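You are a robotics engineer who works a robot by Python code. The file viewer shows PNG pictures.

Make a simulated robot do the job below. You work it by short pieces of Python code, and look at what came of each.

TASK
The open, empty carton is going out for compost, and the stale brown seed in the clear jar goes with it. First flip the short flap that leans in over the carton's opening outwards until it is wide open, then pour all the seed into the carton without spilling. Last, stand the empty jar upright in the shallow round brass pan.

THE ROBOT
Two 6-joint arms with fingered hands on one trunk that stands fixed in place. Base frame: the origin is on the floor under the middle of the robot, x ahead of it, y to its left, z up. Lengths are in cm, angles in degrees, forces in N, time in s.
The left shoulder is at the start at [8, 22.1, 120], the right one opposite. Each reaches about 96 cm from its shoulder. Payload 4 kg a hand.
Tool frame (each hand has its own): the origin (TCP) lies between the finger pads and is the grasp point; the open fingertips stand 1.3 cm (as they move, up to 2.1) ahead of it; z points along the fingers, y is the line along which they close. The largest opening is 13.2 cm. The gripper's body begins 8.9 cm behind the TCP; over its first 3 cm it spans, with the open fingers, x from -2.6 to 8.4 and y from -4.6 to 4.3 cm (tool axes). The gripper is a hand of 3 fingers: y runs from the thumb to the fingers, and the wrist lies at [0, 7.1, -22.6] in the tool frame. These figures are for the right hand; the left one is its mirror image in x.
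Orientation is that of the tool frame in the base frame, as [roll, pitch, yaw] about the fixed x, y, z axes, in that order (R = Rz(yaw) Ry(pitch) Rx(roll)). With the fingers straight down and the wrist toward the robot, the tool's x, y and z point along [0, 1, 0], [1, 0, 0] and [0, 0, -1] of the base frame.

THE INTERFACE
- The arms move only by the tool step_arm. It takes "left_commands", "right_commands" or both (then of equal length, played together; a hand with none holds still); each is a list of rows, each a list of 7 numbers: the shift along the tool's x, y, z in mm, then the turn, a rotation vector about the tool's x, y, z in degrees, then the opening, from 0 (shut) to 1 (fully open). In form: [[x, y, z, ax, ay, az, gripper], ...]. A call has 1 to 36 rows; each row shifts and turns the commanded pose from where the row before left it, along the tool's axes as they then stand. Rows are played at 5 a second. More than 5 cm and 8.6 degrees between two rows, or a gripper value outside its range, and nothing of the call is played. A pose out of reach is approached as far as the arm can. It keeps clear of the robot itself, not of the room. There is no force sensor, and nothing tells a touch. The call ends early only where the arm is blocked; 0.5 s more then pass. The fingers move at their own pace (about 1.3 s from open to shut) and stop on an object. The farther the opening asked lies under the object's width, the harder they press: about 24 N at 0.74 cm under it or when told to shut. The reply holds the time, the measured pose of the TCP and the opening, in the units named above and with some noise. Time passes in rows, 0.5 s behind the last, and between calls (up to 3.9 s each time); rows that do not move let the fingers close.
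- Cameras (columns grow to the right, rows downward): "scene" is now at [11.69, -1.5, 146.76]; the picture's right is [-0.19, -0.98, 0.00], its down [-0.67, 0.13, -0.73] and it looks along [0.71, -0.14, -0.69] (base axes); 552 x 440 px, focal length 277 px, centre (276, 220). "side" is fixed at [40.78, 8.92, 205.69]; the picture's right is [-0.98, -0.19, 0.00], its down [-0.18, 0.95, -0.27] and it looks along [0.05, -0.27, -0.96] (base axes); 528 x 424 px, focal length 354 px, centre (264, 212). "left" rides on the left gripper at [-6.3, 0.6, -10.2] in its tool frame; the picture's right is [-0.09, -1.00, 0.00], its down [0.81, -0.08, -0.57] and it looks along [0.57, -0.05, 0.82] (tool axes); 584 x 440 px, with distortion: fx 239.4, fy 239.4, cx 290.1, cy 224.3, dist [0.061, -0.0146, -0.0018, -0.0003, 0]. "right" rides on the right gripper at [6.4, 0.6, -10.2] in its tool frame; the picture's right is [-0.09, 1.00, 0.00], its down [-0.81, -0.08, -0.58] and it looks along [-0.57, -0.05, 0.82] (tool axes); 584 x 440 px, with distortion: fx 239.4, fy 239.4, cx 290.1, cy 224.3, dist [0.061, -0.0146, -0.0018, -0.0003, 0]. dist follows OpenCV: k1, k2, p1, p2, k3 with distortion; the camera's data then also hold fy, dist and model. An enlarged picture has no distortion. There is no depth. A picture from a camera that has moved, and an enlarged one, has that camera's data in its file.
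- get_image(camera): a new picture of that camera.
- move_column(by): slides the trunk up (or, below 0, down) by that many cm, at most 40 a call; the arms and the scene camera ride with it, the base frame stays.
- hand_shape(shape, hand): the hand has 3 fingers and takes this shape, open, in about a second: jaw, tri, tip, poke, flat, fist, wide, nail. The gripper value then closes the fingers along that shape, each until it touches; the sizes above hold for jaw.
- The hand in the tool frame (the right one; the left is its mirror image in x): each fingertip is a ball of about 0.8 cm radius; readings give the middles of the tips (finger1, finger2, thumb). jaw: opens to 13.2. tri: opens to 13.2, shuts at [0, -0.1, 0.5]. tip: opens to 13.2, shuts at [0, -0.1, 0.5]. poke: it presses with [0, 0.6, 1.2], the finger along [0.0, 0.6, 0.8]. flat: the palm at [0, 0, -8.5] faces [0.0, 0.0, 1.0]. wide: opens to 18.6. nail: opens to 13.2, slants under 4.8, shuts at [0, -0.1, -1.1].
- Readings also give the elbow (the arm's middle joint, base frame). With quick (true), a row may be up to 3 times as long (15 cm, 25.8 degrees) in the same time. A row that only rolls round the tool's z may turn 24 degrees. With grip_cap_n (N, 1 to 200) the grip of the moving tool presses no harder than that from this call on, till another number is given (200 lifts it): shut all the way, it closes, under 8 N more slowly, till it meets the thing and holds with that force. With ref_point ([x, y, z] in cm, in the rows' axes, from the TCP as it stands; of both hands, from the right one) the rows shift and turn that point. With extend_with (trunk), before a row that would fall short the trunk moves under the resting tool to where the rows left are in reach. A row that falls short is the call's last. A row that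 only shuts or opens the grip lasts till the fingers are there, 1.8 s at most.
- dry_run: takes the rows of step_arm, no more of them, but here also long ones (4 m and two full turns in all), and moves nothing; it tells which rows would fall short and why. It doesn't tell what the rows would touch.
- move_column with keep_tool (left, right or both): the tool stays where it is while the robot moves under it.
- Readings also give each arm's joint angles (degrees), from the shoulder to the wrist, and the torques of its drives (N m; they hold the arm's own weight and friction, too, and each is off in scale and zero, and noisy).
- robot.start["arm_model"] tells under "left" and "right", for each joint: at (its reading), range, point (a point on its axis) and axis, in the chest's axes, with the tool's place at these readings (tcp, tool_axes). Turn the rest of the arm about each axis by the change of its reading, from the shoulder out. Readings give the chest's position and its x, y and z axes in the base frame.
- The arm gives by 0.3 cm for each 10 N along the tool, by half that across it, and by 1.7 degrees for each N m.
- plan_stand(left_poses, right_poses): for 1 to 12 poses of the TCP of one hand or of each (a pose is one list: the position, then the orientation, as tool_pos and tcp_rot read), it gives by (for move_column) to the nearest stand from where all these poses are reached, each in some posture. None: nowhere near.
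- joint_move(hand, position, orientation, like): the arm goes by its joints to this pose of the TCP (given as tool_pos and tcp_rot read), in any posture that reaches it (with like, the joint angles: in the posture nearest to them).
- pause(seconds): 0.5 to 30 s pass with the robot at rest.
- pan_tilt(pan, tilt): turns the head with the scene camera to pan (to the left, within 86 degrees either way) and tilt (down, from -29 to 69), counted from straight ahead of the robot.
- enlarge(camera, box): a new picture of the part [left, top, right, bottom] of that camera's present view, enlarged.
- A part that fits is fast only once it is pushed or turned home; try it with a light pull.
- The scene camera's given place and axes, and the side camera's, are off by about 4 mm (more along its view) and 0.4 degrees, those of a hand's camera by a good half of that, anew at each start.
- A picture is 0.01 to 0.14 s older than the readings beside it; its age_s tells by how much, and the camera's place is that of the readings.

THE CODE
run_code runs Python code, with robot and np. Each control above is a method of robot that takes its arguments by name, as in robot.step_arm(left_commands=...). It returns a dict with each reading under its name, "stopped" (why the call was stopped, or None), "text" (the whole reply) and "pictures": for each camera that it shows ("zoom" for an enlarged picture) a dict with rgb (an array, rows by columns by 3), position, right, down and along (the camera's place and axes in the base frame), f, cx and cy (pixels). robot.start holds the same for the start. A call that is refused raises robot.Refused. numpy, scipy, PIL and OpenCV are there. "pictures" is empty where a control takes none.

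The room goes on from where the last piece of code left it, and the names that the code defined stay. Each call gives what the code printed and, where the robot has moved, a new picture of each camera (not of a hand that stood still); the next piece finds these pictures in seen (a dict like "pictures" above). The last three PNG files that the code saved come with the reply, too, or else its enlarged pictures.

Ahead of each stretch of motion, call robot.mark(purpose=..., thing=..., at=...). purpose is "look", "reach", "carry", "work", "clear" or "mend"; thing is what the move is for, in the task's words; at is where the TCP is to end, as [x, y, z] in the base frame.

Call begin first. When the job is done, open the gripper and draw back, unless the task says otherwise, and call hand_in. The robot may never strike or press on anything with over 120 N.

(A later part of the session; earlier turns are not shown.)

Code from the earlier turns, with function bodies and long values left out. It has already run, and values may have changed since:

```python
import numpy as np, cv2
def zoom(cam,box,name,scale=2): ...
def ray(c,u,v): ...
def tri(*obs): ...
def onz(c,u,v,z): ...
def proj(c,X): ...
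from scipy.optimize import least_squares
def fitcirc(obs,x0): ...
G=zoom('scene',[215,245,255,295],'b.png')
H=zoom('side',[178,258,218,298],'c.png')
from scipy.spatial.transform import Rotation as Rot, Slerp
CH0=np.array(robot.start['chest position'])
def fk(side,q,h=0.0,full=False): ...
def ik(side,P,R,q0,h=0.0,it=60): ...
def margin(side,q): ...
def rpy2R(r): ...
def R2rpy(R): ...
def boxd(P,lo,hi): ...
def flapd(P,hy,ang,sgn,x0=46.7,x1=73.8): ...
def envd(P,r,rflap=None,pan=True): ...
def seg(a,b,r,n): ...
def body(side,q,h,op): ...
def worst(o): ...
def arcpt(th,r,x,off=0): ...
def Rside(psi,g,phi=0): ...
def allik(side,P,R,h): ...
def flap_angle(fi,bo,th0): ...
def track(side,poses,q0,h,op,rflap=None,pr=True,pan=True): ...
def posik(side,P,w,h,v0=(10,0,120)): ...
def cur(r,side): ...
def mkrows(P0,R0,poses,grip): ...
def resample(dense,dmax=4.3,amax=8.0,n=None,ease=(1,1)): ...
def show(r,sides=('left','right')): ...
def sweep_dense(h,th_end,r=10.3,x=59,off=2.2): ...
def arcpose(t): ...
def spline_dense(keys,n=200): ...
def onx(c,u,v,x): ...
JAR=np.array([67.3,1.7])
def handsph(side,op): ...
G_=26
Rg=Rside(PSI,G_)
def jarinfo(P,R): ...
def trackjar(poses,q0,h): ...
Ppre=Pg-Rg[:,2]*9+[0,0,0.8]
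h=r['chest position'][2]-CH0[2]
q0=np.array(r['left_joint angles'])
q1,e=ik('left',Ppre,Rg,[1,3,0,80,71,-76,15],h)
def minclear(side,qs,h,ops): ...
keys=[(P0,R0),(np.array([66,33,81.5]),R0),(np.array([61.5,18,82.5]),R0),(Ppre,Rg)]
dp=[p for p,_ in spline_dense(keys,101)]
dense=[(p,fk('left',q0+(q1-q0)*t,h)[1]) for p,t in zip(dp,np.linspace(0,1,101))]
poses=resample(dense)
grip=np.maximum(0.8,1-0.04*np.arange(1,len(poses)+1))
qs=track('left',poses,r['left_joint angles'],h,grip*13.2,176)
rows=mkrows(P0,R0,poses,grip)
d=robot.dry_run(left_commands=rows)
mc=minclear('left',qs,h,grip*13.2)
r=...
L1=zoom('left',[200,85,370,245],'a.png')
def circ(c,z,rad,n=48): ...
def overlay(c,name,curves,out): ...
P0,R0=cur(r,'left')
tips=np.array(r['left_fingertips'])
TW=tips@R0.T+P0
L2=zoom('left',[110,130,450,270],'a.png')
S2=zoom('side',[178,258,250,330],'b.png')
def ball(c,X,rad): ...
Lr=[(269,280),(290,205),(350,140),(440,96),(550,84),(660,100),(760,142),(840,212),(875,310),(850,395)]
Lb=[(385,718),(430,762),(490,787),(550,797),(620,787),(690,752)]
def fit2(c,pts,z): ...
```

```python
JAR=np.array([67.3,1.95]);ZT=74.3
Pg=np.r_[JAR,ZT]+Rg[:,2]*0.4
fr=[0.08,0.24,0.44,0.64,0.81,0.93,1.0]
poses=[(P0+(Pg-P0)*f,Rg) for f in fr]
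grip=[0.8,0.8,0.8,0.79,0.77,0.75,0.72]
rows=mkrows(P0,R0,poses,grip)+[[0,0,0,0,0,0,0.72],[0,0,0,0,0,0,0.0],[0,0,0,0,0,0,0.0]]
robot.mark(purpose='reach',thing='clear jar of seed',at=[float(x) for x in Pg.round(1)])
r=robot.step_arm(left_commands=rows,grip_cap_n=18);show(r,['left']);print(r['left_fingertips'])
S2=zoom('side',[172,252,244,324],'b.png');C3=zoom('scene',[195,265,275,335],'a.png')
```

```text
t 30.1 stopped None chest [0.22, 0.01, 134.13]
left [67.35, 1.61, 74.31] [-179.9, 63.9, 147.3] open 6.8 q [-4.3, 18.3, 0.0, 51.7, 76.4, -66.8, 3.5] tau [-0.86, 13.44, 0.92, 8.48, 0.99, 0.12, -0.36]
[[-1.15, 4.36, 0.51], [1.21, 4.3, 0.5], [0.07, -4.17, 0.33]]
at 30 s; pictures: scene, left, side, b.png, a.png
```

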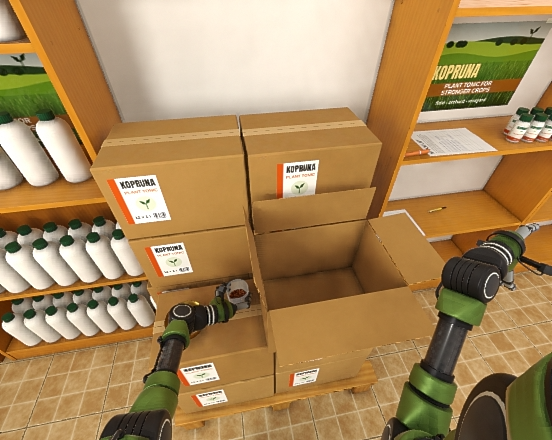

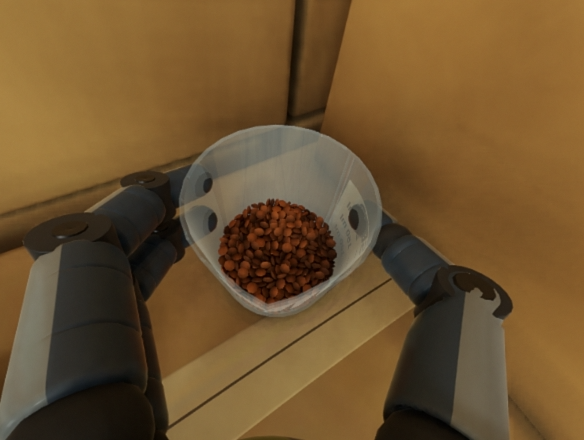

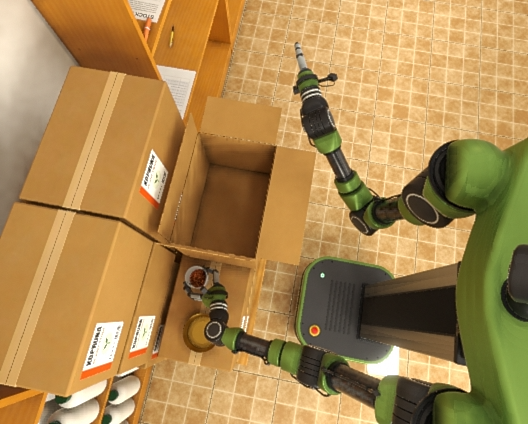

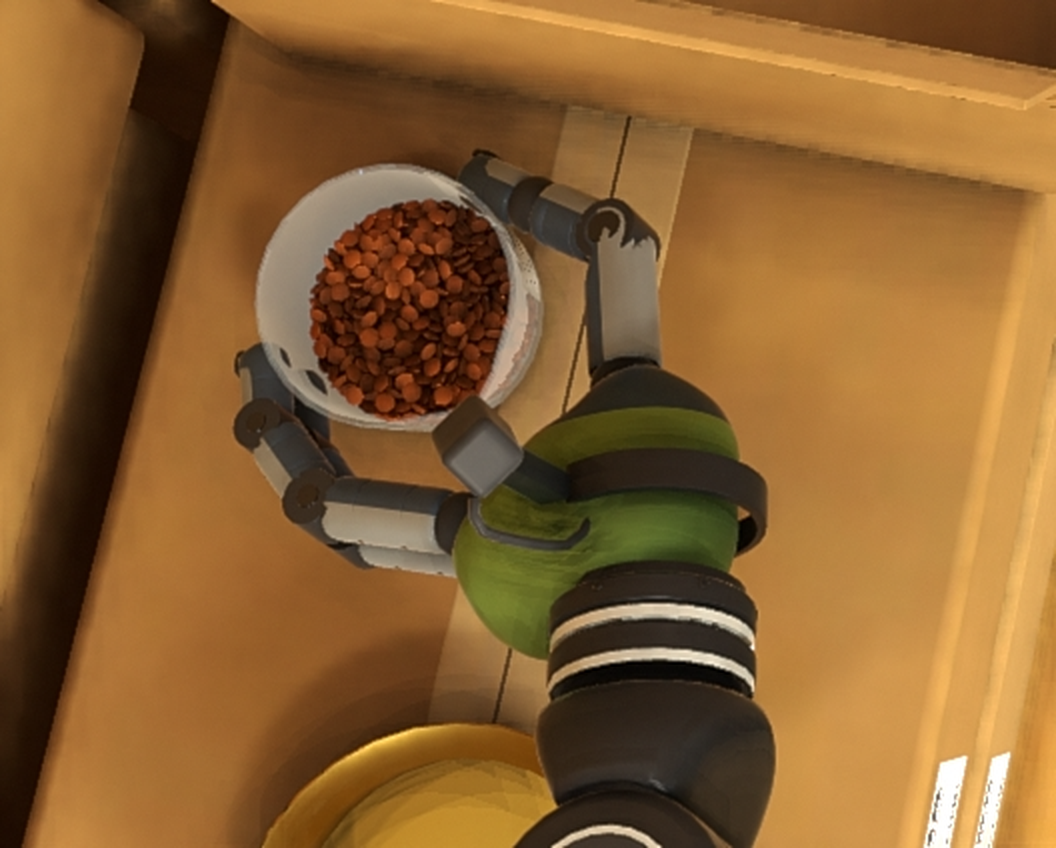

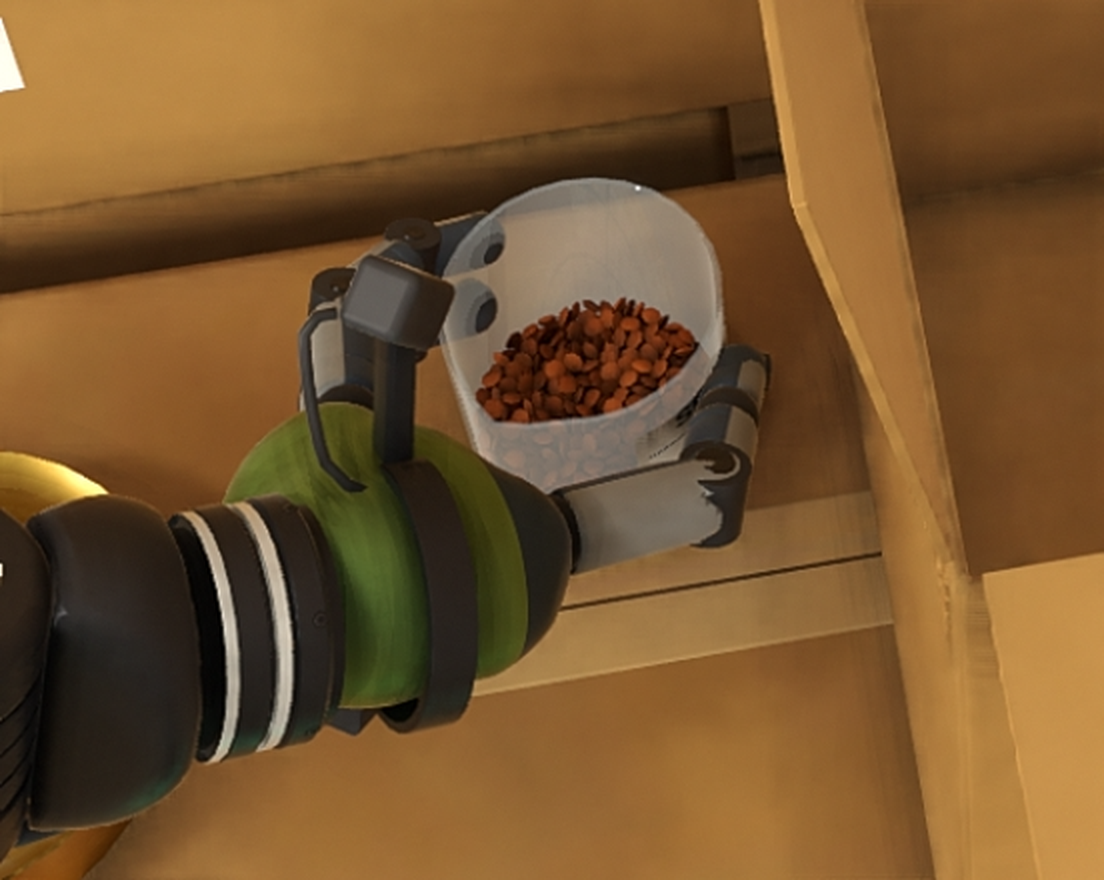

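```python
Lref=seen['left']['rgb'].copy()
P0,R0=cur(r,'left');h=r['chest position'][2]-CH0[2]
Pgrasp,Rgrasp=P0.copy(),R0.copy()
u_t=R0.T@np.array([0,0,1.]);bot_t=R0.T@(np.r_[JAR,68.6]-P0);top_t=R0.T@(np.r_[JAR,76.7]-P0);print(u_t,bot_t,top_t)
def handsph(side,op):
    f=op/13.2;s=[]
    py=np.interp(op,[0,6.8,10.6,13.2],[3.43,5.6,6.4,6.4]);dy=np.interp(op,[0,6.8,10.6,13.2],[1.9,5.1,6.6,7.1])
    for x,sg in((1.2,1),(-1.2,1),(0,-1)):
        T=[x,sg*(0.85+6.6*f),0.5];Dp=[x,sg*dy,-1.4];Pp=[x,sg*py,-4.4];Bs=[x,sg*3.0,-8.8]
        s+=seg(T,Dp,0.9,5)+seg(Dp,Pp,1.05,7)+seg(Pp,Bs,1.25,7)
    nf=len(s)
    s+=seg([0,-1.8,-11],[0,1.8,-11],3.0,3)+seg([0,0,-13],[0,2.6,-17.2],4.2,3)
    m=1 if side=='right' else -1
    s+=seg([m*7,0.6,-11],[m*4,0.6,-12],2.0,3)+[[-m*4.5,0,-13,2]]
    return np.array(s),nf
PP=-26
Rp=Rside(PP,G_)
keys=[(P0,R0),(np.array([67,2.6,79.]),R0),(np.array([66,4.5,89.]),R0),(np.array([64.5,5.8,103.]),R0),(np.array([63.5,4.5,114.5]),R0),(np.array([63,-3,119.]),Rside(-30,G_)),(np.array([63,-12,117.8]),Rp),(np.array([63,-20,113.5]),Rp)]
dense=spline_dense(keys,300)
def resample_w(dense,w):
    Ps=np.array([p for p,_ in dense]);s=np.r_[0,np.cumsum(np.linalg.norm(np.diff(Ps,axis=0),axis=1)+1e-7)]
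    w=np.array(w,float);u=np.minimum(np.cumsum(w)/w.sum()*s[-1],s[-1]);sl=Slerp(s,Rot.from_matrix([x for _,x in dense]))
    return [(np.array([np.interp(x,s,Ps[:,k]) for k in range(3)]),sl(x).as_matrix()) for x in u]
carry=resample_w(dense,[0.5,1.1,1.9,2.7]+[3.4]*8+[3.1,2.8,2.7,2.7,2.8,3,3,2.9,2.6,2.1,1.4,0.7])
qs=trackjar(carry,r['left_joint angles'],h)
phis=[0,30,60,90,120,150,168]
def pourpose(phi):
    f=lambda v:float(np.interp(phi,phis,v))
    return np.array([f([63,63.5,64,64,63.7,63,62.7]),f([-20,-22,-23,-23.5,-24,-24.5,-24.5]),f([113.5,111,108.6,107,106.6,106.8,107])]),Rside(PP,f([26,25.5,24,21.5,18,14,12]),phi)
print();_=trackjar([pourpose(p) for p in range(12,169,12)],qs[-1],h)
rows=mkrows(P0,R0,carry,0.0)
print(robot.dry_run(left_commands=rows+mkrows(*carry[-1],[pourpose(p) for p in range(14,169,14)],0.0))['text'])
```

```text
[-8.98027576e-01 -7.67838312e-04 -4.39938500e-01] [5.22705691 0.26313177 2.30886069] [-2.04696645  0.25691228 -1.25464116]
code22:6: RuntimeWarning: invalid value encountered in arccos
  u=R@u_t;tilt=np.degrees(np.arccos(u[2]));d=np.array([0,0,-1.])+u[2]*u;d/=np.linalg.norm(d)+1e-9
Traceback (most recent call last):
  File "code30", line 26, in <module>
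    qs=trackjar(carry,r['left_joint angles'],h)
  File "code22", line 16, in trackjar
    print(i,P.round(1),qn[IDX].round(),'dq',round(np.abs(qn-q).max()),'e',round(e,1),'m',round(margin('left',qn)),'tilt',round(tilt),'lip',lip.round(1),worst(envd(bo[:,:3],bo[:,3],176)),worst(envd(fi[:,:3],fi[:,3],176)),'jar',worst(envd(pts,0,176)))
                                                                                                                         ~~~~~^^^^^^
ValueError: cannot convert float NaN to integer
at 30 s; pictures: none, as the robot has not moved
```

```python
u_t=u_t*(1-1e-9)
qs=trackjar(carry,r['left_joint angles'],h)
phis=[0,30,60,90,120,150,168]
def pourpose(phi):
    f=lambda v:float(np.interp(phi,phis,v))
    return np.array([f([63,63.5,64,64,63.7,63,62.7]),f([-20,-22,-23,-23.5,-24,-24.5,-24.5]),f([113.5,111,108.6,107,106.6,106.8,107])]),Rside(PP,f([26,25.5,24,21.5,18,14,12]),phi)
print();_=trackjar([pourpose(p) for p in range(12,169,12)],qs[-1],h)
rows=mkrows(P0,R0,carry,0.0)
print(robot.dry_run(left_commands=rows+mkrows(*carry[-1],[pourpose(p) for p in range(14,169,14)],0.0))['text'])
```

```text
0 [67.3  1.7 74.8] [ -4.  18.  53.  76. -67.   4.] dq 1 e 0.0 m 48 tilt 0 lip [67.3  2.1 74.6] ('pan', 3.9) ('leftwall', 2.8) jar ('lstack', 0.3)
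1 [67.2  2.  76. ] [ -4.  17.  57.  75. -68.   7.] dq 4 e 0.0 m 47 tilt 0 lip [67.2  2.3 75.8] ('pan', 5.0) ('leftwall', 3.1) jar ('lstack', 1.5)
2 [67.1  2.4 78. ] [ -4.  15.  63.  73. -69.  11.] dq 6 e 0.0 m 46 tilt 0 lip [67.   2.7 77.8] ('pan', 6.4) ('leftwall', 3.5) jar ('lstack', 3.5)
3 [66.8  3.  80.8] [ -3.  13.  70.  71. -72.  17.] dq 8 e 0.0 m 43 tilt 0 lip [66.8  3.3 80.6] ('pan', 8.6) ('leftwall', 4.1) jar ('leftwall', 5.6)
4 [66.5  3.7 84.4] [ -2.  11.  79.  70. -75.  23.] dq 8 e 0.0 m 40 tilt 0 lip [66.4  4.1 84.2] ('leftwall', 10.7) ('leftwall', 4.8) jar ('leftwall', 6.3)
5 [66.1  4.4 88. ] [ -1.  10.  86.  68. -78.  29.] dq 7 e 0.0 m 37 tilt 0 lip [66.1  4.7 87.8] ('leftwall', 11.3) ('leftwall', 5.4) jar ('leftwall', 6.9)
6 [65.7  4.9 91.6] [ -0.  10.  92.  67. -81.  34.] dq 6 e 0.0 m 34 tilt 0 lip [65.7  5.2 91.4] ('lflap', 11.4) ('leftwall', 5.9) jar ('leftwall', 7.4)
7 [65.3  5.2 95.3] [  0.  10.  98.  67. -84.  40.] dq 6 e 0.0 m 31 tilt 0 lip [65.3  5.6 95.1] ('lflap', 11.0) ('leftwall', 6.3) jar ('lflap', 7.3)
8 [64.9  5.5 98.9] [  0.  11. 103.  66. -86.  45.] dq 5 e 0.0 m 29 tilt 0 lip [64.9  5.9 98.7] ('lflap', 10.5) ('lflap', 5.9) jar ('lflap', 6.8)
9 [ 64.5   5.8 102.6] [  1.  13. 108.  66. -89.  51.] dq 5 e 0.0 m 26 tilt 0 lip [ 64.5   6.1 102.4] ('lflap', 10.0) ('lflap', 5.3) jar ('lflap', 6.3)
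10 [ 64.2   6.  106.2] [  1.  15. 112.  67. -92.  56.] dq 5 e 0.0 m 23 tilt 0 lip [ 64.2   6.3 106. ] ('lflap', 10.3) ('lflap', 4.7) jar ('lflap', 5.8)
11 [ 63.9   5.8 109.9] [  1.  17. 115.  67. -94.  61.] dq 6 e 0.0 m 21 tilt 0 lip [ 63.8   6.2 109.7] ('lflap', 11.3) ('lflap', 4.2) jar ('lflap', 5.7)
12 [ 63.6   5.2 113.1] [ -0.  20. 117.  66. -95.  67.] dq 5 e 0.0 m 20 tilt 0 lip [ 63.6   5.5 112.9] ('lflap', 12.3) ('lflap', 5.0) jar ('lflap', 5.0)
13 [ 63.4   3.6 115.7] [ -2.  23. 119.  65. -95.  71.] dq 5 e 0.0 m 20 tilt 0 lip [ 59.5   4.5 118.1] ('lflap', 12.8) ('lflap', 6.2) jar ('lflap', 3.6)
14 [ 63.2   1.3 117.5] [ -6.  25. 120.  62. -95.  75.] dq 4 e 0.0 m 20 tilt 0 lip [ 59.3   2.2 119.9] ('lflap', 12.7) ('lflap', 7.4) jar ('lflap', 3.0)
15 [ 63.1  -1.3 118.6] [-10.  26. 121.  58. -93.  78.] dq 4 e 0.0 m 22 tilt 0 lip [ 59.1  -0.6 121. ] ('lflap', 12.4) ('lflap', 8.7) jar ('lflap', 3.9)
16 [ 63.   -4.3 119.1] [-14.  27. 120.  53. -91.  80.] dq 5 e 0.0 m 24 tilt 0 lip [ 59.   -3.6 121.5] ('lflap', 11.1) ('lflap', 8.5) jar ('lflap', 4.4)
17 [ 63.   -7.5 119. ] [-19.  27. 119.  48. -88.  81.] dq 5 e 0.0 m 27 tilt 0 lip [ 59.   -6.9 121.4] ('lflap', 9.9) ('lflap', 7.8) jar ('lflap', 4.3)
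18 [ 63.  -10.7 118.3] [-24.  27. 117.  43. -84.  82.] dq 5 e 0.0 m 30 tilt 0 lip [ 59.  -10.2 120.6] ('lflap', 8.9) ('lflap', 7.6) jar ('lflap', 4.6)
19 [ 63.  -13.6 117.1] [-27.  27. 114.  40. -80.  83.] dq 4 e 0.0 m 33 tilt 0 lip [ 59.  -13.1 119.5] ('lflap', 8.1) ('lflap', 7.8) jar ('lflap', 6.3)
20 [ 63.  -16.1 115.8] [-30.  27. 111.  38. -77.  82.] dq 3 e 0.0 m 36 tilt 0 lip [ 59.  -15.6 118.2] ('lflap', 6.6) ('lflap', 8.1) jar ('farwall', 6.7)
21 [ 63.  -18.1 114.7] [-32.  27. 109.  36. -74.  82.] dq 3 e 0.0 m 38 tilt 0 lip [ 59.  -17.6 117.1] ('lflap', 5.6) ('farwall', 8.6) jar ('farwall', 6.7)
22 [ 63.  -19.4 113.9] [-33.  27. 107.  35. -72.  81.] dq 2 e 0.0 m 40 tilt 0 lip [ 59.  -18.9 116.3] ('lflap', 4.8) ('farwall', 8.3) jar ('farwall', 6.7)
23 [ 63.  -20.  113.5] [-34.  27. 106.  35. -71.  81.] dq 1 e 0.0 m 41 tilt 0 lip [ 59.  -19.5 115.9] ('lflap', 4.4) ('farwall', 8.1) jar ('farwall', 6.7)

0 [ 63.2 -20.8 112.5] [-35.  29. 103.  33. -77.  72.] dq 9 e 0.0 m 38 tilt 11 lip [ 61.  -24.2 114.2] ('lflap', 3.9) ('farwall', 7.5) jar ('farwall', 5.9)
1 [ 63.4 -21.6 111.5] [-36.  31. 101.  29. -83.  64.] dq 9 e 0.0 m 32 tilt 22 lip [ 60.9 -25.1 112.4] ('lflap', 3.4) ('farwall', 6.9) jar ('farwall', 5.2)
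2 [ 63.6 -22.2 110.5] [-37.  32.  98.  24. -88.  55.] dq 9 e 0.0 m 27 tilt 32 lip [ 60.9 -25.6 110.6] ('lflap', 3.2) ('farwall', 6.5) jar ('farwall', 4.4)
3 [ 63.8 -22.6 109.6] [-38.  33.  96.  18. -92.  46.] dq 9 e 0.0 m 23 tilt 43 lip [ 61.  -25.8 108.8] ('lflap', 3.2) ('farwall', 6.1) jar ('farwall', 3.8)
4 [ 64.  -23.  108.6] [-39.  34.  94.  12. -95.  37.] dq 9 e 0.0 m 20 tilt 54 lip [ 61.2 -25.9 107.1] ('lflap', 3.3) ('farwall', 5.9) jar ('farwall', 3.2)
5 [ 64.  -23.2 108. ] [-41.  34.  93.   4. -97.  28.] dq 9 e 0.0 m 18 tilt 65 lip [ 61.3 -25.7 105.7] ('lflap', 3.8) ('farwall', 6.0) jar ('farwall', 2.9)
6 [ 64.  -23.4 107.3] [-43.  34.  91.  -4. -98.  19.] dq 9 e 0.0 m 17 tilt 75 lip [ 61.5 -25.4 104.5] ('lflap', 4.4) ('farwall', 6.2) jar ('farwall', 2.7)
7 [ 63.9 -23.6 106.9] [-45.  34.  90. -13. -97.  10.] dq 9 e 0.0 m 18 tilt 86 lip [ 61.8 -25.1 103.5] ('lflap', 5.2) ('farwall', 6.7) jar ('farwall', 2.7)
8 [ 63.8 -23.8 106.8] [-46.  34.  90. -22. -96.   2.] dq 9 e 0.0 m 19 tilt 97 lip [ 62.1 -24.8 102.9] ('nearflap', 5.4) ('farwall', 7.3) jar ('farwall', 2.9)
9 [ 63.7 -24.  106.6] [-48.  33.  89. -31. -94.  -5.] dq 9 e 0.0 m 21 tilt 107 lip [ 62.6 -24.5 102.5] ('nearflap', 4.7) ('farwall', 7.9) jar ('farwall', 3.0)
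10 [ 63.4 -24.2 106.7] [-50.  32.  88. -39. -91. -12.] dq 9 e 0.0 m 24 tilt 117 lip [ 62.9 -24.4 102.4] ('nearflap', 4.2) ('farwall', 8.3) jar ('farwall', 3.3)
11 [ 63.1 -24.4 106.8] [-51.  31.  87. -48. -87. -18.] dq 9 e 0.0 m 28 tilt 126 lip [ 63.3 -24.4 102.5] ('nearflap', 3.6) ('farwall', 8.0) jar ('farwall', 3.7)
12 [ 62.9 -24.5 106.9] [-53.  30.  86. -57. -83. -23.] dq 9 e 0.0 m 32 tilt 134 lip [ 63.7 -24.5 102.6] ('nearflap', 3.3) ('farwall', 7.8) jar ('farwall', 4.0)
13 [ 62.7 -24.5 107. ] [-53.  28.  85. -65. -78. -28.] dq 8 e 0.0 m 37 tilt 140 lip [ 63.9 -24.9 102.9] ('nearflap', 3.0) ('farwall', 7.7) jar ('farwall', 4.4)
every row is in reach
left fingertips at the last pose, as now bent (base frame): [[60.9, -28.7, 106.7], [61.6, -28.4, 109.0], [64.5, -20.9, 106.1]]
at 30 s; pictures: scene, side
```

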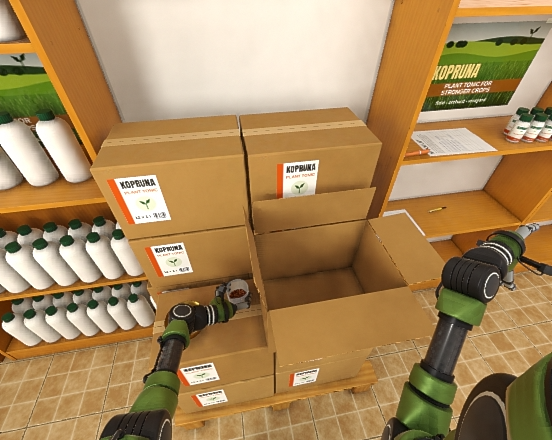

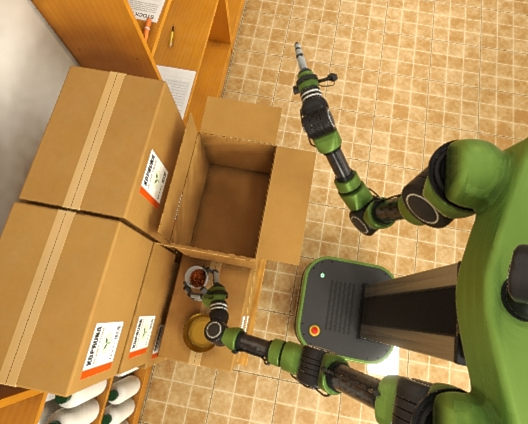

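```python
keys=[(P0,R0),(np.array([67,2.6,79.]),R0),(np.array([66,4.5,89.]),R0),(np.array([64.3,5.9,103.]),R0),(np.array([63,4.8,115.3]),R0),(np.array([62.3,-3,120.]),Rside(-30,G_)),(np.array([62,-12,119.]),Rp),(np.array([62,-20,115.]),Rp)]
carry=resample_w(spline_dense(keys,300),[0.5,1.1,1.9,2.7]+[3.4]*8+[3.1,2.8,2.7,2.7,2.8,3,3,2.9,2.6,2.1,1.4,0.7])
def pourpose(phi):
    f=lambda v:float(np.interp(phi,phis,v))
    return np.array([f([62,62.3,62.7,63,63,62.5,62.2]),f([-20,-22,-23.3,-24,-24.5,-25,-25]),f([115,112.5,110,107.8,107.3,107.7,108])]),Rside(PP,f([26,25.5,24,21.5,18,14,12]),phi)
rows=mkrows(P0,R0,carry,0.0)
robot.mark(purpose='carry',thing='clear jar of seed',at=[62.0,-20.0,115.0])
r=robot.step_arm(left_commands=rows,grip_cap_n=18);show(r,['left']);print(r['left_fingertips'])
```

```text
t 36.4 stopped None chest [0.34, -0.19, 134.03]
left [61.89, -19.86, 114.97] [179.6, 64.2, 153.3] open 6.8 q [-34.4, 27.3, 0.0, 109.7, 34.1, -73.5, 83.1] tau [-0.7, 15.23, 0.21, 9.23, 0.34, 1.46, -0.32]
[[-1.15, 4.36, 0.51], [1.21, 4.3, 0.5], [0.07, -4.17, 0.33]]
at 36 s; pictures: scene, left, side
```

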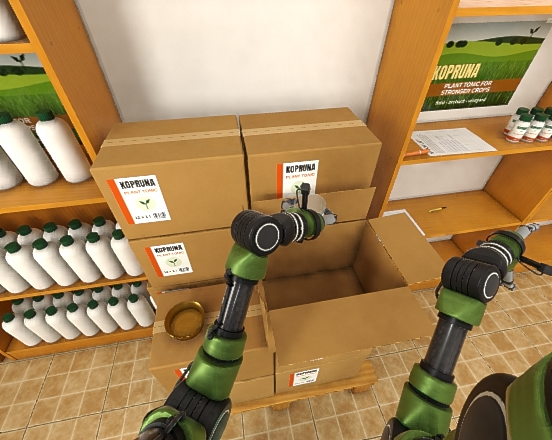

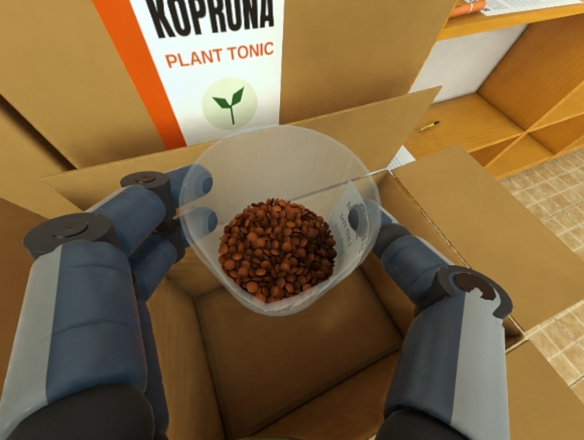

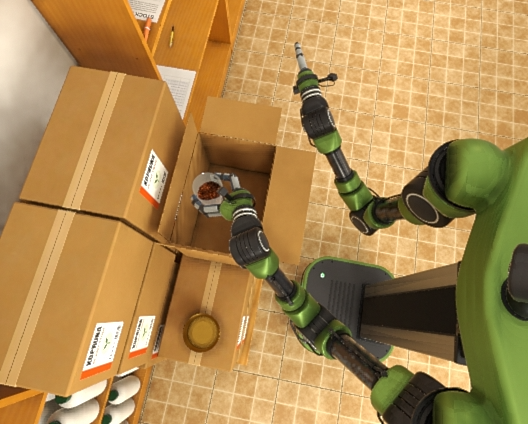

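```python
P0,R0=cur(r,'left');h=r['chest position'][2]-CH0[2]
steps=[3,6]+[8]*7+[7,6,5,4]+[3.5]*14+[4,5,5.5,6,5,3.5,2]
ph=np.cumsum(steps);print(len(ph),ph[-1])
ph=np.minimum(ph,168)
poses=[pourpose(p) for p in ph]
qs=track('left',poses,r['left_joint angles'],h,6.8,176,pr=False)
mc=minclear('left',qs,h,[6.8]*len(qs));print(mc,min(margin('left',q) for q in qs),jarinfo(*poses[-1])[:2])
rows=mkrows(P0,R0,poses,0.0)
d=robot.dry_run(left_commands=rows);print(d['text'])
if 'every row is in reach' in d['text'] and mc>3:
    robot.mark(purpose='work',thing='pour the seed into the carton',at=[float(x) for x in poses[-1][0].round(1)])
    r=robot.step_arm(left_commands=rows,grip_cap_n=18);show(r,['left'])
    B4=zoom('side',[150,105,315,280],'a.png')
```

```text
34 167.0
3.32152070473963 15.462252053076739 (np.float64(139.7650242435436), array([ 63.38669965, -25.32934542, 103.83386046]))
every row is in reach
left fingertips at the last pose, as now bent (base frame): [[60.5, -29.4, 107.8], [61.2, -29.0, 110.1], [64.1, -21.5, 107.1]]
t 43.9 stopped None chest [0.31, -0.23, 134.04]
left [62.1, -25.16, 107.93] [132.8, -72.4, 22.4] open 6.78 q [-54.3, 28.6, 0.0, 87.3, -64.9, -79.9, -29.0] tau [-1.47, 17.72, 0.64, 8.38, -0.75, 0.78, 0.01]
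at 44 s; pictures: scene, left, side, a.png
```

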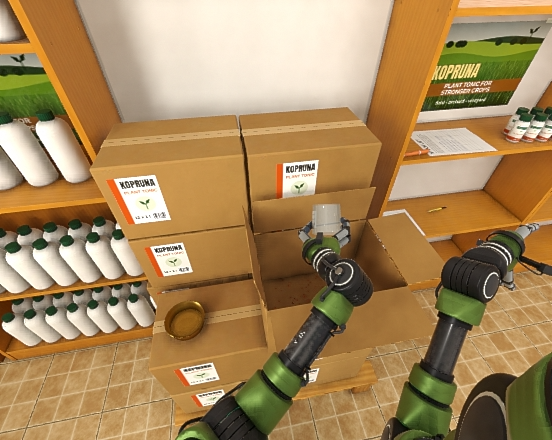

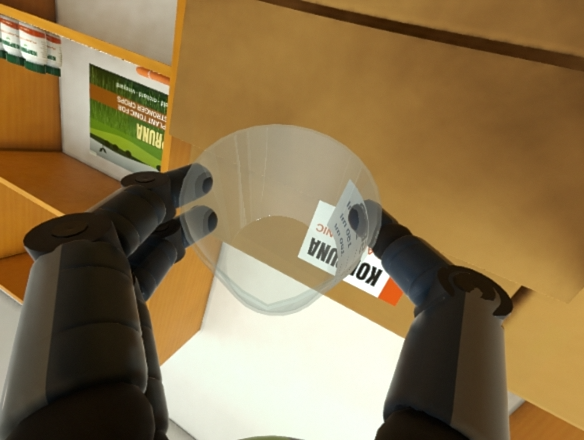

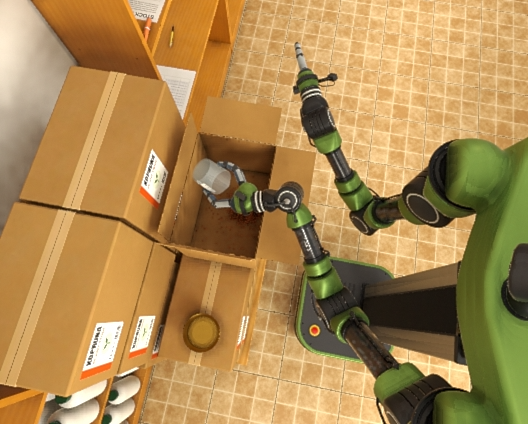

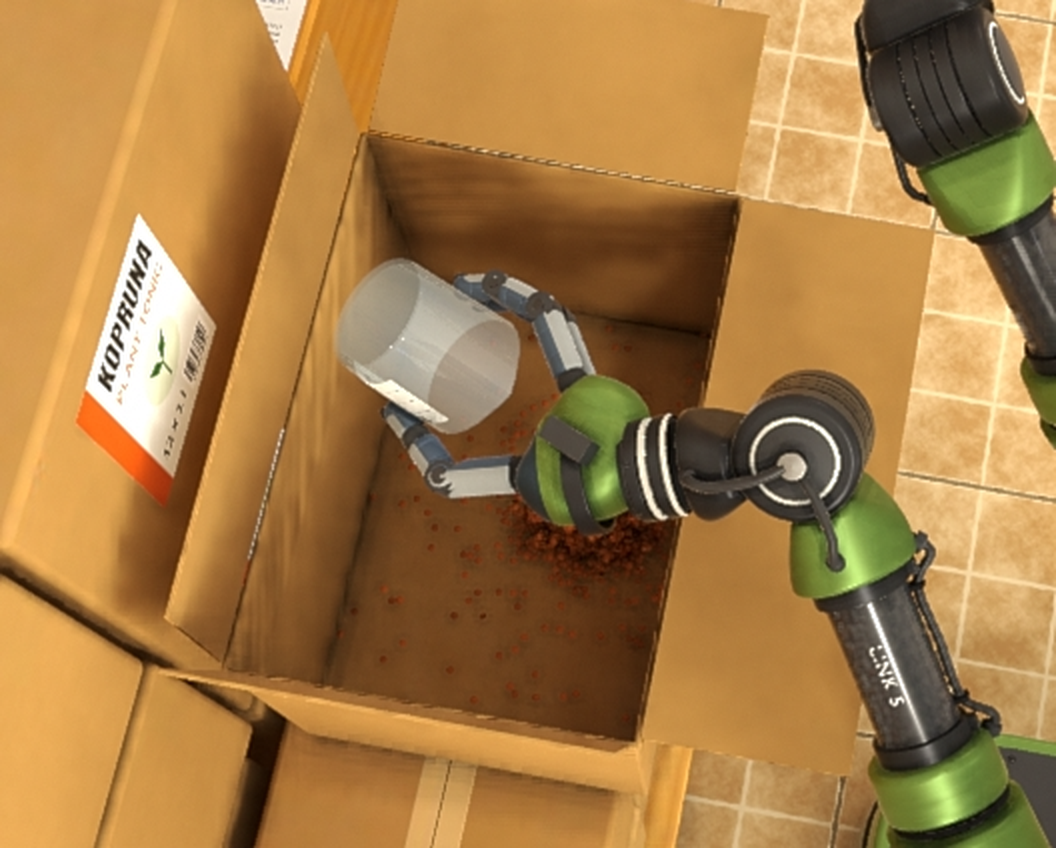

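```python
L3=zoom('left',[165,110,400,330],'a.png')
P0,R0=cur(r,'left');h=r['chest position'][2]-CH0[2]
Rpl=Rot.from_euler('z',6,degrees=True).as_matrix()@Rgrasp
PANc=np.array([61.4,20.2])
def placeP(zfloor,c=None,off=0.5):
    c=PANc if c is None else c
    return np.r_[c-off*Rpl[:2,1],zfloor]-Rpl@bot_t
Pab=placeP(68.9)+[0,0,8.5];print(Pab)
kp=[P0,[61.5,-23.5,111],[61,-19,116],[60.5,-12,120],[60.3,-3,121],[60.3,6,117.5],[60.6,14,108],[61,18.5,96],Pab]
dp=spline_dense([(np.array(p,float),R0) for p in kp],400)
w=[0.2,0.4,0.55,0.65,0.7,0.8,0.9,1,1.1,1.3,1.5,1.8,2.1,2.4,2.7,3,3.3,3.5,3.7,3.9,4,4,4,4,4,4,3.8,3.4,2.6,1.7,0.8]
ps=[p for p,_ in resample_w(dp,w)]
ph=np.maximum(167-np.cumsum([3,6]+[8.2]*18+[6,3.4,1]+[0]*8),0)
poses=[]
for i,(p,f) in enumerate(zip(ps,ph)):
    R=pourpose(f)[1]
    k=np.clip((i-17)/8,0,1);R=Rot.from_rotvec(k*Rot.from_matrix(Rpl@Rp.T).as_rotvec()).as_matrix()@R
    poses.append((p,R))
qs=trackjar(poses,r['left_joint angles'],h)
rows=mkrows(P0,R0,poses,0.0);print(np.linalg.norm(np.array(rows)[:,:3],axis=1).max(),np.linalg.norm(np.array(rows)[:,3:6],axis=1).max())
d=robot.dry_run(left_commands=rows);print(d['text'])
```

```text
[61.2599065  19.42075609 83.11      ]
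0 [ 62.1 -25.1 108.1] [-54.  29.  87. -63. -81. -28.] dq 2 e 0.0 m 34 tilt 138 lip [ 63.1 -25.3 103.9] ('nearflap', 3.5) ('farwall', 8.4) jar ('farwall', 5.0)
1 [ 62.  -24.9 108.5] [-54.  30.  88. -59. -84. -26.] dq 4 e 0.0 m 31 tilt 135 lip [ 62.8 -25.  104.3] ('nearflap', 3.8) ('farwall', 8.7) jar ('farwall', 5.0)
2 [ 61.9 -24.6 109. ] [-53.  31.  90. -53. -88. -23.] dq 6 e 0.0 m 27 tilt 130 lip [ 62.3 -24.6 104.7] ('nearflap', 4.3) ('farwall', 9.1) jar ('farwall', 5.0)
3 [ 61.7 -24.3 109.6] [-52.  32.  92. -47. -92. -20.] dq 6 e 0.0 m 23 tilt 124 lip [ 61.8 -24.3 105.3] ('nearflap', 4.9) ('farwall', 9.5) jar ('farwall', 5.1)
4 [ 61.6 -24.  110.2] [-51.  33.  93. -41. -96. -16.] dq 6 e 0.0 m 19 tilt 118 lip [ 61.2 -24.1 106. ] ('nearflap', 5.5) ('farwall', 10.0) jar ('farwall', 5.3)
5 [ 61.5 -23.5 110.9] [-50.  33.  95. -36. -99. -12.] dq 6 e 0.0 m 16 tilt 111 lip [ 60.7 -23.9 106.8] ('nearflap', 6.2) ('farwall', 10.5) jar ('farwall', 5.4)
6 [ 61.4 -23.  111.7] [ -49.   34.   97.  -30. -103.   -7.] dq 6 e 0.0 m 12 tilt 104 lip [ 60.1 -23.6 107.7] ('nearflap', 6.9) ('farwall', 11.0) jar ('farwall', 5.6)
7 [ 61.3 -22.4 112.5] [ -47.   35.   99.  -23. -106.   -2.] dq 6 e 0.0 m 9 tilt 97 lip [ 59.7 -23.3 108.7] ('nearflap', 7.6) ('farwall', 11.5) jar ('farwall', 5.9)
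8 [ 61.2 -21.6 113.4] [ -46.   35.  101.  -17. -109.    4.] dq 6 e 0.0 m 6 tilt 90 lip [ 59.2 -22.9 109.8] ('nearflap', 8.0) ('farwall', 12.0) jar ('farwall', 6.2)
9 [ 61.1 -20.7 114.4] [ -44.   36.  103.  -11. -111.   10.] dq 6 e 0.0 m 4 tilt 83 lip [ 58.9 -22.3 111.2] ('lflap', 7.5) ('farwall', 12.5) jar ('farwall', 6.7)
10 [ 61.  -19.5 115.5] [ -42.   36.  105.   -4. -113.   17.] dq 7 e 0.0 m 2 tilt 76 lip [ 58.5 -21.6 112.6] ('lflap', 7.1) ('lflap', 12.6) jar ('farwall', 7.3)
11 [ 60.9 -18.1 116.7] [ -39.   36.  108.    3. -115.   24.] dq 7 e 0.0 m 0 tilt 68 lip [ 58.3 -20.4 114.3] ('lflap', 6.8) ('lflap', 12.4) jar ('farwall', 7.9)
12 [ 60.8 -16.3 118. ] [ -37.   36.  111.   10. -116.   31.] dq 7 e 0.0 m -1 tilt 61 lip [ 58.  -18.9 116. ] ('lflap', 6.8) ('lflap', 12.0) jar ('lflap', 8.7)
13 [ 60.6 -14.  119.2] [ -33.   36.  114.   17. -117.   39.] dq 8 e 0.0 m -2 tilt 54 lip [ 57.8 -17.  117.7] ('lflap', 7.2) ('lflap', 11.6) jar ('lflap', 7.7)
14 [ 60.5 -11.4 120.2] [ -30.   36.  118.   25. -117.   47.] dq 8 e 0.0 m -2 tilt 46 lip [ 57.6 -14.5 119.2] ('lflap', 8.2) ('lflap', 11.1) jar ('lflap', 6.8)
15 [ 60.4  -8.3 120.9] [ -25.   34.  121.   32. -117.   54.] dq 8 e 0.0 m -2 tilt 39 lip [ 57.6 -11.6 120.5] ('lflap', 9.8) ('lflap', 10.5) jar ('lflap', 6.0)
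16 [ 60.3  -4.8 121.1] [ -20.   33.  124.   40. -115.   61.] dq 8 e 0.0 m 0 tilt 32 lip [ 57.7  -8.3 121.3] ('lflap', 12.1) ('lflap', 9.6) jar ('lflap', 5.4)
17 [ 60.3  -1.2 120.7] [ -14.   30.  127.   47. -112.   66.] dq 7 e 0.0 m 3 tilt 24 lip [ 57.8  -4.7 121.4] ('lflap', 13.6) ('lflap', 8.8) jar ('lflap', 5.2)
18 [ 60.3   2.5 119.5] [  -8.   26.  128.   54. -108.   70.] dq 7 e 0.0 m 7 tilt 17 lip [ 57.9  -0.9 120.8] ('lflap', 14.2) ('lflap', 8.3) jar ('lflap', 5.7)
19 [ 60.3   6.1 117.5] [  -2.   22.  129.   60. -103.   72.] dq 6 e 0.0 m 12 tilt 9 lip [ 58.1   2.7 119.2] ('lflap', 14.9) ('lflap', 8.3) jar ('lflap', 7.1)
20 [ 60.4   9.2 114.6] [  3.  17. 127.  64. -99.  70.] dq 5 e 0.0 m 16 tilt 4 lip [ 58.3   6.  116.8] ('lflap', 15.5) ('lflap', 8.9) jar ('lflap', 9.3)
21 [ 60.5  11.8 111.4] [  8.  13. 125.  67. -97.  66.] dq 4 e 0.0 m 18 tilt 1 lip [ 58.4   8.8 113.7] ('lflap', 16.4) ('lflap', 10.2) jar ('lflap', 11.7)
22 [ 60.6  14.1 107.8] [ 11.  10. 122.  69. -96.  60.] dq 6 e 0.0 m 19 tilt 0 lip [ 56.6  14.6 110.2] ('lflap', 17.6) ('lflap', 12.1) jar ('back', 13.9)
23 [ 60.7  16.  104. ] [ 14.   8. 118.  70. -96.  53.] dq 7 e 0.0 m 19 tilt 0 lip [ 56.8  16.5 106.4] ('lflap', 19.1) ('back', 13.7) jar ('back', 13.8)
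24 [ 60.9  17.5 100.1] [ 16.   6. 113.  71. -96.  46.] dq 7 e 0.0 m 19 tilt 0 lip [ 56.9  18.  102.5] ('lflap', 21.0) ('back', 13.6) jar ('back', 13.6)
25 [61.  18.5 96. ] [ 17.   4. 107.  71. -95.  39.] dq 7 e 0.0 m 20 tilt 0 lip [60.9 18.8 95.8] ('back', 21.1) ('back', 13.5) jar ('back', 13.5)
26 [61.1 19.1 92.1] [ 18.   4. 101.  70. -93.  32.] dq 6 e 0.0 m 22 tilt 0 lip [61.  19.4 91.8] ('pan', 19.7) ('back', 13.4) jar ('pan', 13.3)
27 [61.2 19.3 88.5] [ 18.   3.  96.  70. -91.  27.] dq 6 e 0.0 m 24 tilt 0 lip [61.1 19.6 88.3] ('pan', 16.4) ('back', 13.3) jar ('pan', 9.8)
28 [61.2 19.4 85.7] [ 18.   3.  91.  70. -90.  22.] dq 5 e 0.0 m 25 tilt 0 lip [61.1 19.7 85.5] ('pan', 13.9) ('pan', 10.6) jar ('pan', 7.2)
29 [61.2 19.4 84. ] [ 18.   4.  88.  70. -89.  19.] dq 3 e 0.0 m 26 tilt 0 lip [61.2 19.7 83.7] ('pan', 12.3) ('pan', 8.9) jar ('pan', 5.5)
30 [61.3 19.4 83.1] [ 18.   4.  86.  70. -88.  18.] dq 2 e 0.0 m 27 tilt 0 lip [61.2 19.8 82.9] ('pan', 11.6) ('pan', 8.0) jar ('pan', 4.7)
42.138680950137136 8.272444421726664
left hand would fall short: row 13, 14, 15, 16 (row 13: joint 5 at its end (1 is at the shoulder); short by 2.4 cm and 8.0 degrees; another posture of the arm reaches the last pose; with extend_with the robot looks for a place from which the rows are in reach)
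left fingertips at the last pose, as now bent (base frame): [[64.0, 23.0, 84.2], [63.0, 23.4, 82.0], [59.6, 15.6, 83.1]]
at 44 s; pictures: scene, side, a.png
```

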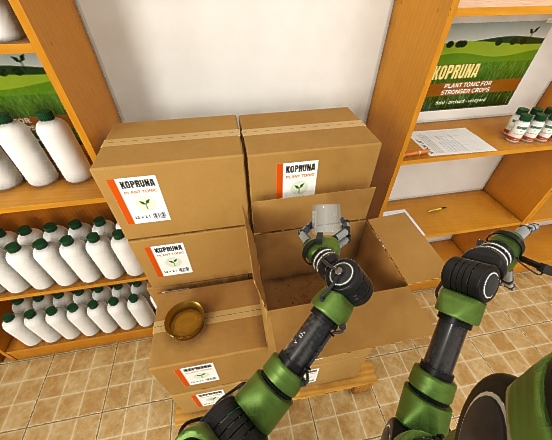

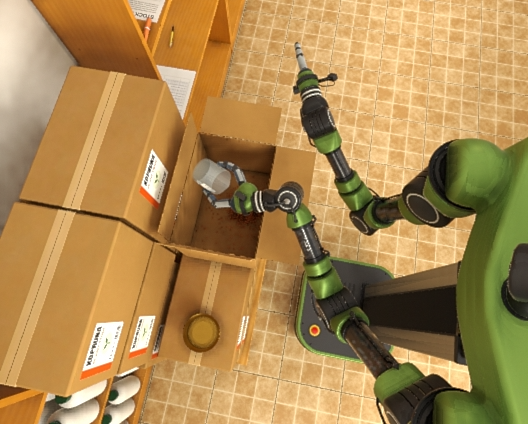

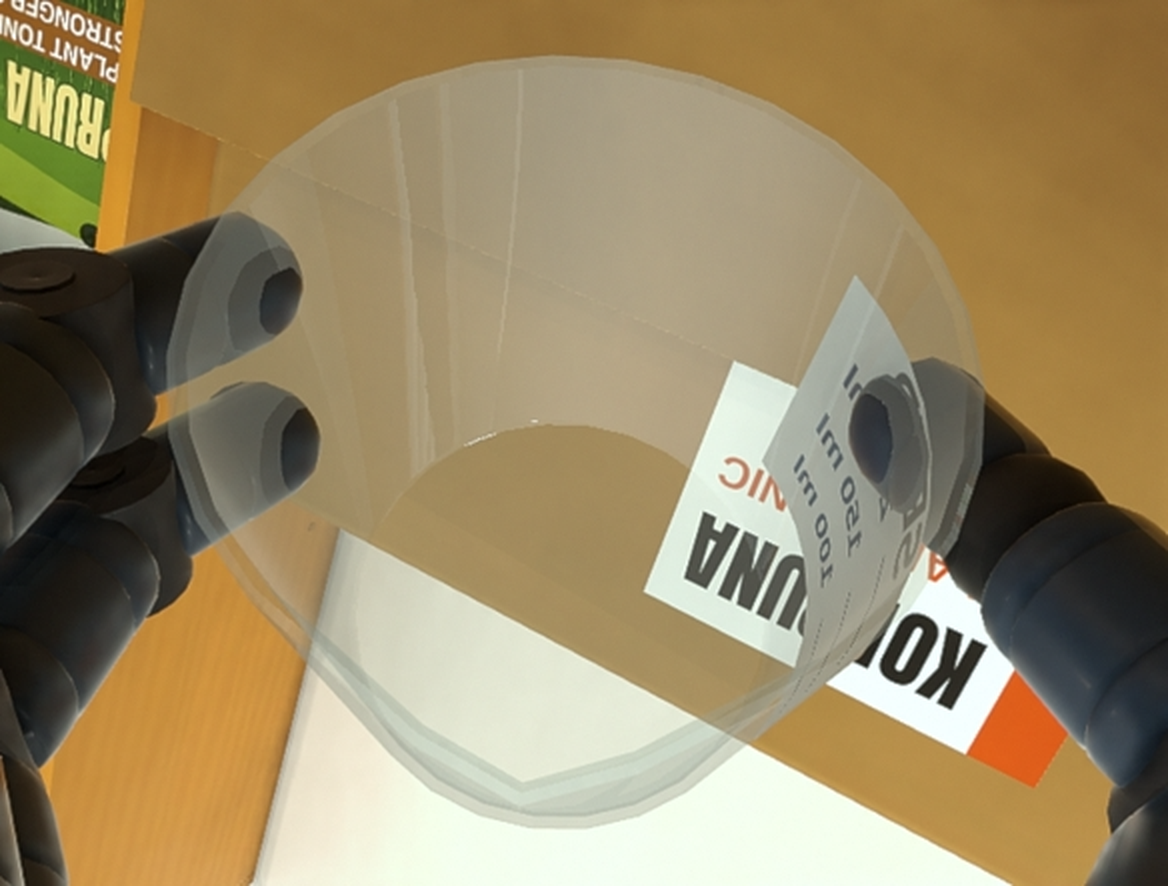

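```python
kp=[P0,[61.8,-23.8,111],[61.5,-19.5,116],[61.5,-12,120],[61.3,-3,121],[61,6,117.5],[61,14,108],[61.1,18.5,96],Pab]
dp=spline_dense([(np.array(p,float),R0) for p in kp],400)
w=[0.15,0.3,0.4,0.45,0.5,0.55,0.6,0.7,0.8,0.9,1.1,1.3,1.6,1.9,2.3,2.7,3.0,3.3,3.6,3.8,4,4,4,4,4,4,4,3.8,3.4,2.6,1.7,0.8]
ps=[p for p,_ in resample_w(dp,w)]
ph=np.maximum(167-np.cumsum([3,6]+[8.2]*18+[6,3.4,1]+[0]*9),0)
Rcorr=Rside(-27,26).T@Rpl
poses=[]
for i,(p,f) in enumerate(zip(ps,ph)):
    pit=np.interp(i,[0,11,19,25],[12,14,20,26]);k=np.clip((i-17)/8,0,1)
    poses.append((p,Rside(-26-k,pit,f)@Rot.from_rotvec(k*Rot.from_matrix(Rcorr).as_rotvec()).as_matrix()))
qs=trackjar(poses,r['left_joint angles'],h)
rows=mkrows(P0,R0,poses,0.0);print(np.linalg.norm(np.array(rows)[:,:3],axis=1).max(),np.linalg.norm(np.array(rows)[:,3:6],axis=1).max())
d=robot.dry_run(left_commands=rows);print(d['text'])
mc=minclear('left',qs,h,[6.8]*len(qs));mj=min(min(envd(jarinfo(*p)[2],0,176).values()) for p in poses);mm=min(margin('left',q) for q in qs);print(mc,mj,mm)
if 'every row is in reach' in d['text'] and mc>3 and mj>3 and mm>4:
    robot.mark(purpose='carry',thing='empty jar to the brass pan',at=[float(x) for x in placeP(68.9).round(1)])
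    r=robot.step_arm(left_commands=rows,grip_cap_n=18);show(r,['left'])
```

```text
0 [ 62.1 -25.1 108.1] [-54.  29.  87. -63. -81. -27.] dq 2 e 0.0 m 34 tilt 139 lip [ 63.2 -25.3 103.9] ('nearflap', 3.4) ('farwall', 8.4) jar ('farwall', 5.0)
1 [ 62.1 -25.  108.4] [-54.  30.  88. -59. -83. -25.] dq 4 e 0.0 m 32 tilt 136 lip [ 63.  -25.  104.2] ('nearflap', 3.7) ('farwall', 8.6) jar ('farwall', 5.0)
2 [ 62.  -24.8 108.8] [-53.  30.  89. -54. -86. -21.] dq 5 e 0.0 m 29 tilt 132 lip [ 62.6 -24.8 104.5] ('nearflap', 4.0) ('farwall', 8.9) jar ('farwall', 4.9)
3 [ 62.  -24.7 109.2] [-53.  31.  91. -48. -89. -17.] dq 6 e 0.0 m 26 tilt 126 lip [ 62.1 -24.6 105. ] ('nearflap', 4.4) ('farwall', 9.2) jar ('farwall', 4.9)
4 [ 61.9 -24.5 109.7] [-52.  31.  92. -43. -91. -13.] dq 6 e 0.0 m 24 tilt 120 lip [ 61.7 -24.5 105.5] ('nearflap', 4.8) ('farwall', 9.5) jar ('farwall', 4.9)
5 [ 61.9 -24.2 110.3] [-51.  32.  94. -37. -93.  -8.] dq 6 e 0.0 m 22 tilt 114 lip [ 61.2 -24.5 106. ] ('nearflap', 5.2) ('farwall', 9.9) jar ('farwall', 5.0)
6 [ 61.8 -23.9 110.8] [-50.  32.  96. -31. -95.  -4.] dq 6 e 0.0 m 20 tilt 107 lip [ 60.7 -24.4 106.7] ('nearflap', 5.6) ('farwall', 10.3) jar ('farwall', 5.1)
7 [ 61.8 -23.5 111.5] [-48.  32.  98. -25. -97.   1.] dq 6 e 0.0 m 18 tilt 100 lip [ 60.3 -24.4 107.5] ('nearflap', 6.0) ('farwall', 10.7) jar ('farwall', 5.2)
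8 [ 61.7 -23.  112.2] [-47.  32. 100. -19. -98.   7.] dq 6 e 0.0 m 17 tilt 93 lip [ 59.9 -24.2 108.5] ('nearflap', 6.5) ('farwall', 11.0) jar ('farwall', 5.5)
9 [ 61.6 -22.4 113. ] [-46.  32. 102. -13. -99.  12.] dq 6 e 0.0 m 16 tilt 86 lip [ 59.5 -23.9 109.5] ('nearflap', 7.0) ('farwall', 11.4) jar ('farwall', 5.7)
10 [ 61.6 -21.7 113.9] [ -44.   32.  104.   -7. -100.   18.] dq 6 e 0.0 m 15 tilt 79 lip [ 59.1 -23.5 110.8] ('lflap', 7.3) ('farwall', 11.8) jar ('farwall', 6.0)
11 [ 61.5 -20.7 114.9] [ -42.   32.  107.   -1. -100.   23.] dq 6 e 0.0 m 15 tilt 72 lip [ 58.8 -22.8 112.2] ('lflap', 7.1) ('farwall', 12.1) jar ('farwall', 6.5)
12 [ 61.5 -19.4 116. ] [ -40.   32.  109.    6. -101.   29.] dq 6 e 0.0 m 14 tilt 64 lip [ 58.6 -21.8 113.8] ('lflap', 7.2) ('farwall', 12.6) jar ('farwall', 7.1)
13 [ 61.5 -17.8 117.3] [ -37.   31.  112.   12. -102.   36.] dq 7 e 0.0 m 13 tilt 56 lip [ 58.4 -20.3 115.6] ('lflap', 7.5) ('lflap', 12.9) jar ('farwall', 7.7)
14 [ 61.5 -15.6 118.5] [ -34.   31.  115.   19. -103.   42.] dq 7 e 0.0 m 12 tilt 49 lip [ 58.3 -18.4 117.4] ('lflap', 8.1) ('lflap', 12.5) jar ('lflap', 8.4)
15 [ 61.5 -13.  119.7] [ -30.   31.  118.   26. -103.   48.] dq 7 e 0.0 m 12 tilt 41 lip [ 58.2 -15.8 119.1] ('lflap', 9.2) ('lflap', 12.1) jar ('lflap', 7.3)
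16 [ 61.5  -9.9 120.6] [ -25.   30.  121.   33. -102.   55.] dq 7 e 0.0 m 13 tilt 33 lip [ 58.1 -12.7 120.5] ('lflap', 10.1) ('lflap', 11.5) jar ('lflap', 6.4)
17 [ 61.4  -6.4 121.1] [ -20.   28.  124.   40. -101.   61.] dq 7 e 0.0 m 14 tilt 26 lip [ 58.   -9.1 121.6] ('lflap', 11.3) ('lflap', 10.9) jar ('lflap', 5.7)
18 [ 61.3  -2.5 120.9] [-14.  26. 127.  48. -99.  66.] dq 7 e 0.0 m 16 tilt 18 lip [ 57.8  -4.9 122. ] ('lflap', 12.5) ('lflap', 9.9) jar ('lflap', 5.3)
19 [ 61.1   1.5 119.9] [ -8.  23. 128.  55. -96.  70.] dq 7 e 0.0 m 19 tilt 11 lip [ 57.3  -0.3 121.5] ('lflap', 13.4) ('lflap', 9.1) jar ('lflap', 5.2)
20 [ 61.    5.3 118. ] [ -2.  19. 128.  61. -94.  71.] dq 6 e 0.0 m 19 tilt 6 lip [ 56.9   4.8 119.9] ('lflap', 14.3) ('lflap', 8.7) jar ('lflap', 6.2)
21 [ 61.    8.6 115.2] [  3.  16. 127.  65. -93.  69.] dq 5 e 0.0 m 20 tilt 4 lip [ 56.9   9.9 117.3] ('lflap', 15.2) ('lflap', 8.8) jar ('lflap', 8.3)
22 [ 61.   11.4 111.9] [  7.  13. 125.  68. -94.  64.] dq 5 e 0.0 m 21 tilt 3 lip [ 57.3  13.5 114.1] ('lflap', 16.1) ('lflap', 9.9) jar ('lflap', 11.2)
23 [ 61.   13.8 108.3] [ 11.  10. 121.  70. -95.  58.] dq 6 e 0.0 m 20 tilt 2 lip [ 57.3  15.9 110.6] ('lflap', 17.4) ('lflap', 11.8) jar ('back', 13.3)
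24 [ 61.   15.8 104.5] [ 14.   8. 117.  71. -95.  52.] dq 6 e 0.0 m 20 tilt 1 lip [ 57.4  17.9 106.8] ('lflap', 19.0) ('back', 13.4) jar ('back', 13.4)
25 [ 61.1  17.3 100.5] [ 16.   6. 113.  71. -96.  46.] dq 6 e 0.0 m 19 tilt 0 lip [ 61.   17.7 100.3] ('lflap', 20.8) ('back', 13.4) jar ('back', 13.4)
26 [61.1 18.4 96.3] [ 17.   5. 107.  71. -95.  39.] dq 7 e 0.0 m 20 tilt 0 lip [61.  18.8 96.1] ('back', 21.0) ('back', 13.4) jar ('back', 13.4)
27 [61.1 19.  92.3] [ 18.   4. 102.  70. -93.  33.] dq 7 e 0.0 m 22 tilt 0 lip [61.1 19.4 92.1] ('pan', 19.9) ('back', 13.3) jar ('back', 13.4)
28 [61.2 19.3 88.6] [ 18.   3.  96.  70. -91.  27.] dq 6 e 0.0 m 24 tilt 0 lip [61.1 19.6 88.4] ('pan', 16.5) ('back', 13.3) jar ('pan', 9.9)
29 [61.2 19.4 85.8] [ 18.   3.  91.  70. -90.  22.] dq 5 e 0.0 m 25 tilt 0 lip [61.1 19.7 85.6] ('pan', 14.0) ('pan', 10.7) jar ('pan', 7.2)
30 [61.2 19.4 84. ] [ 18.   4.  88.  70. -89.  19.] dq 3 e 0.0 m 26 tilt 0 lip [61.2 19.7 83.8] ('pan', 12.4) ('pan', 8.9) jar ('pan', 5.5)
31 [61.3 19.4 83.1] [ 18.   4.  86.  70. -88.  18.] dq 2 e 0.0 m 27 tilt 0 lip [61.2 19.8 82.9] ('pan', 11.6) ('pan', 8.0) jar ('pan', 4.7)
43.13160993023407 8.234169026277753
every row is in reach
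left fingertips at the last pose, as now bent (base frame): [[64.0, 23.0, 84.2], [63.0, 23.4, 82.0], [59.6, 15.6, 83.2]]
3.4456966344708597 4.7259260145608994 12.342631855640676
t 51.3 stopped None chest [0.29, -0.02, 134.09]
left [61.37, 19.64, 83.29] [-179.8, 63.4, 153.5] open 6.75 q [18.7, 3.6, 0.0, 87.0, 70.1, -88.8, 18.9] tau [-1.24, 8.28, 1.15, 9.49, 1.15, 0.44, -0.24]
at 51 s; pictures: scene, left, side
```

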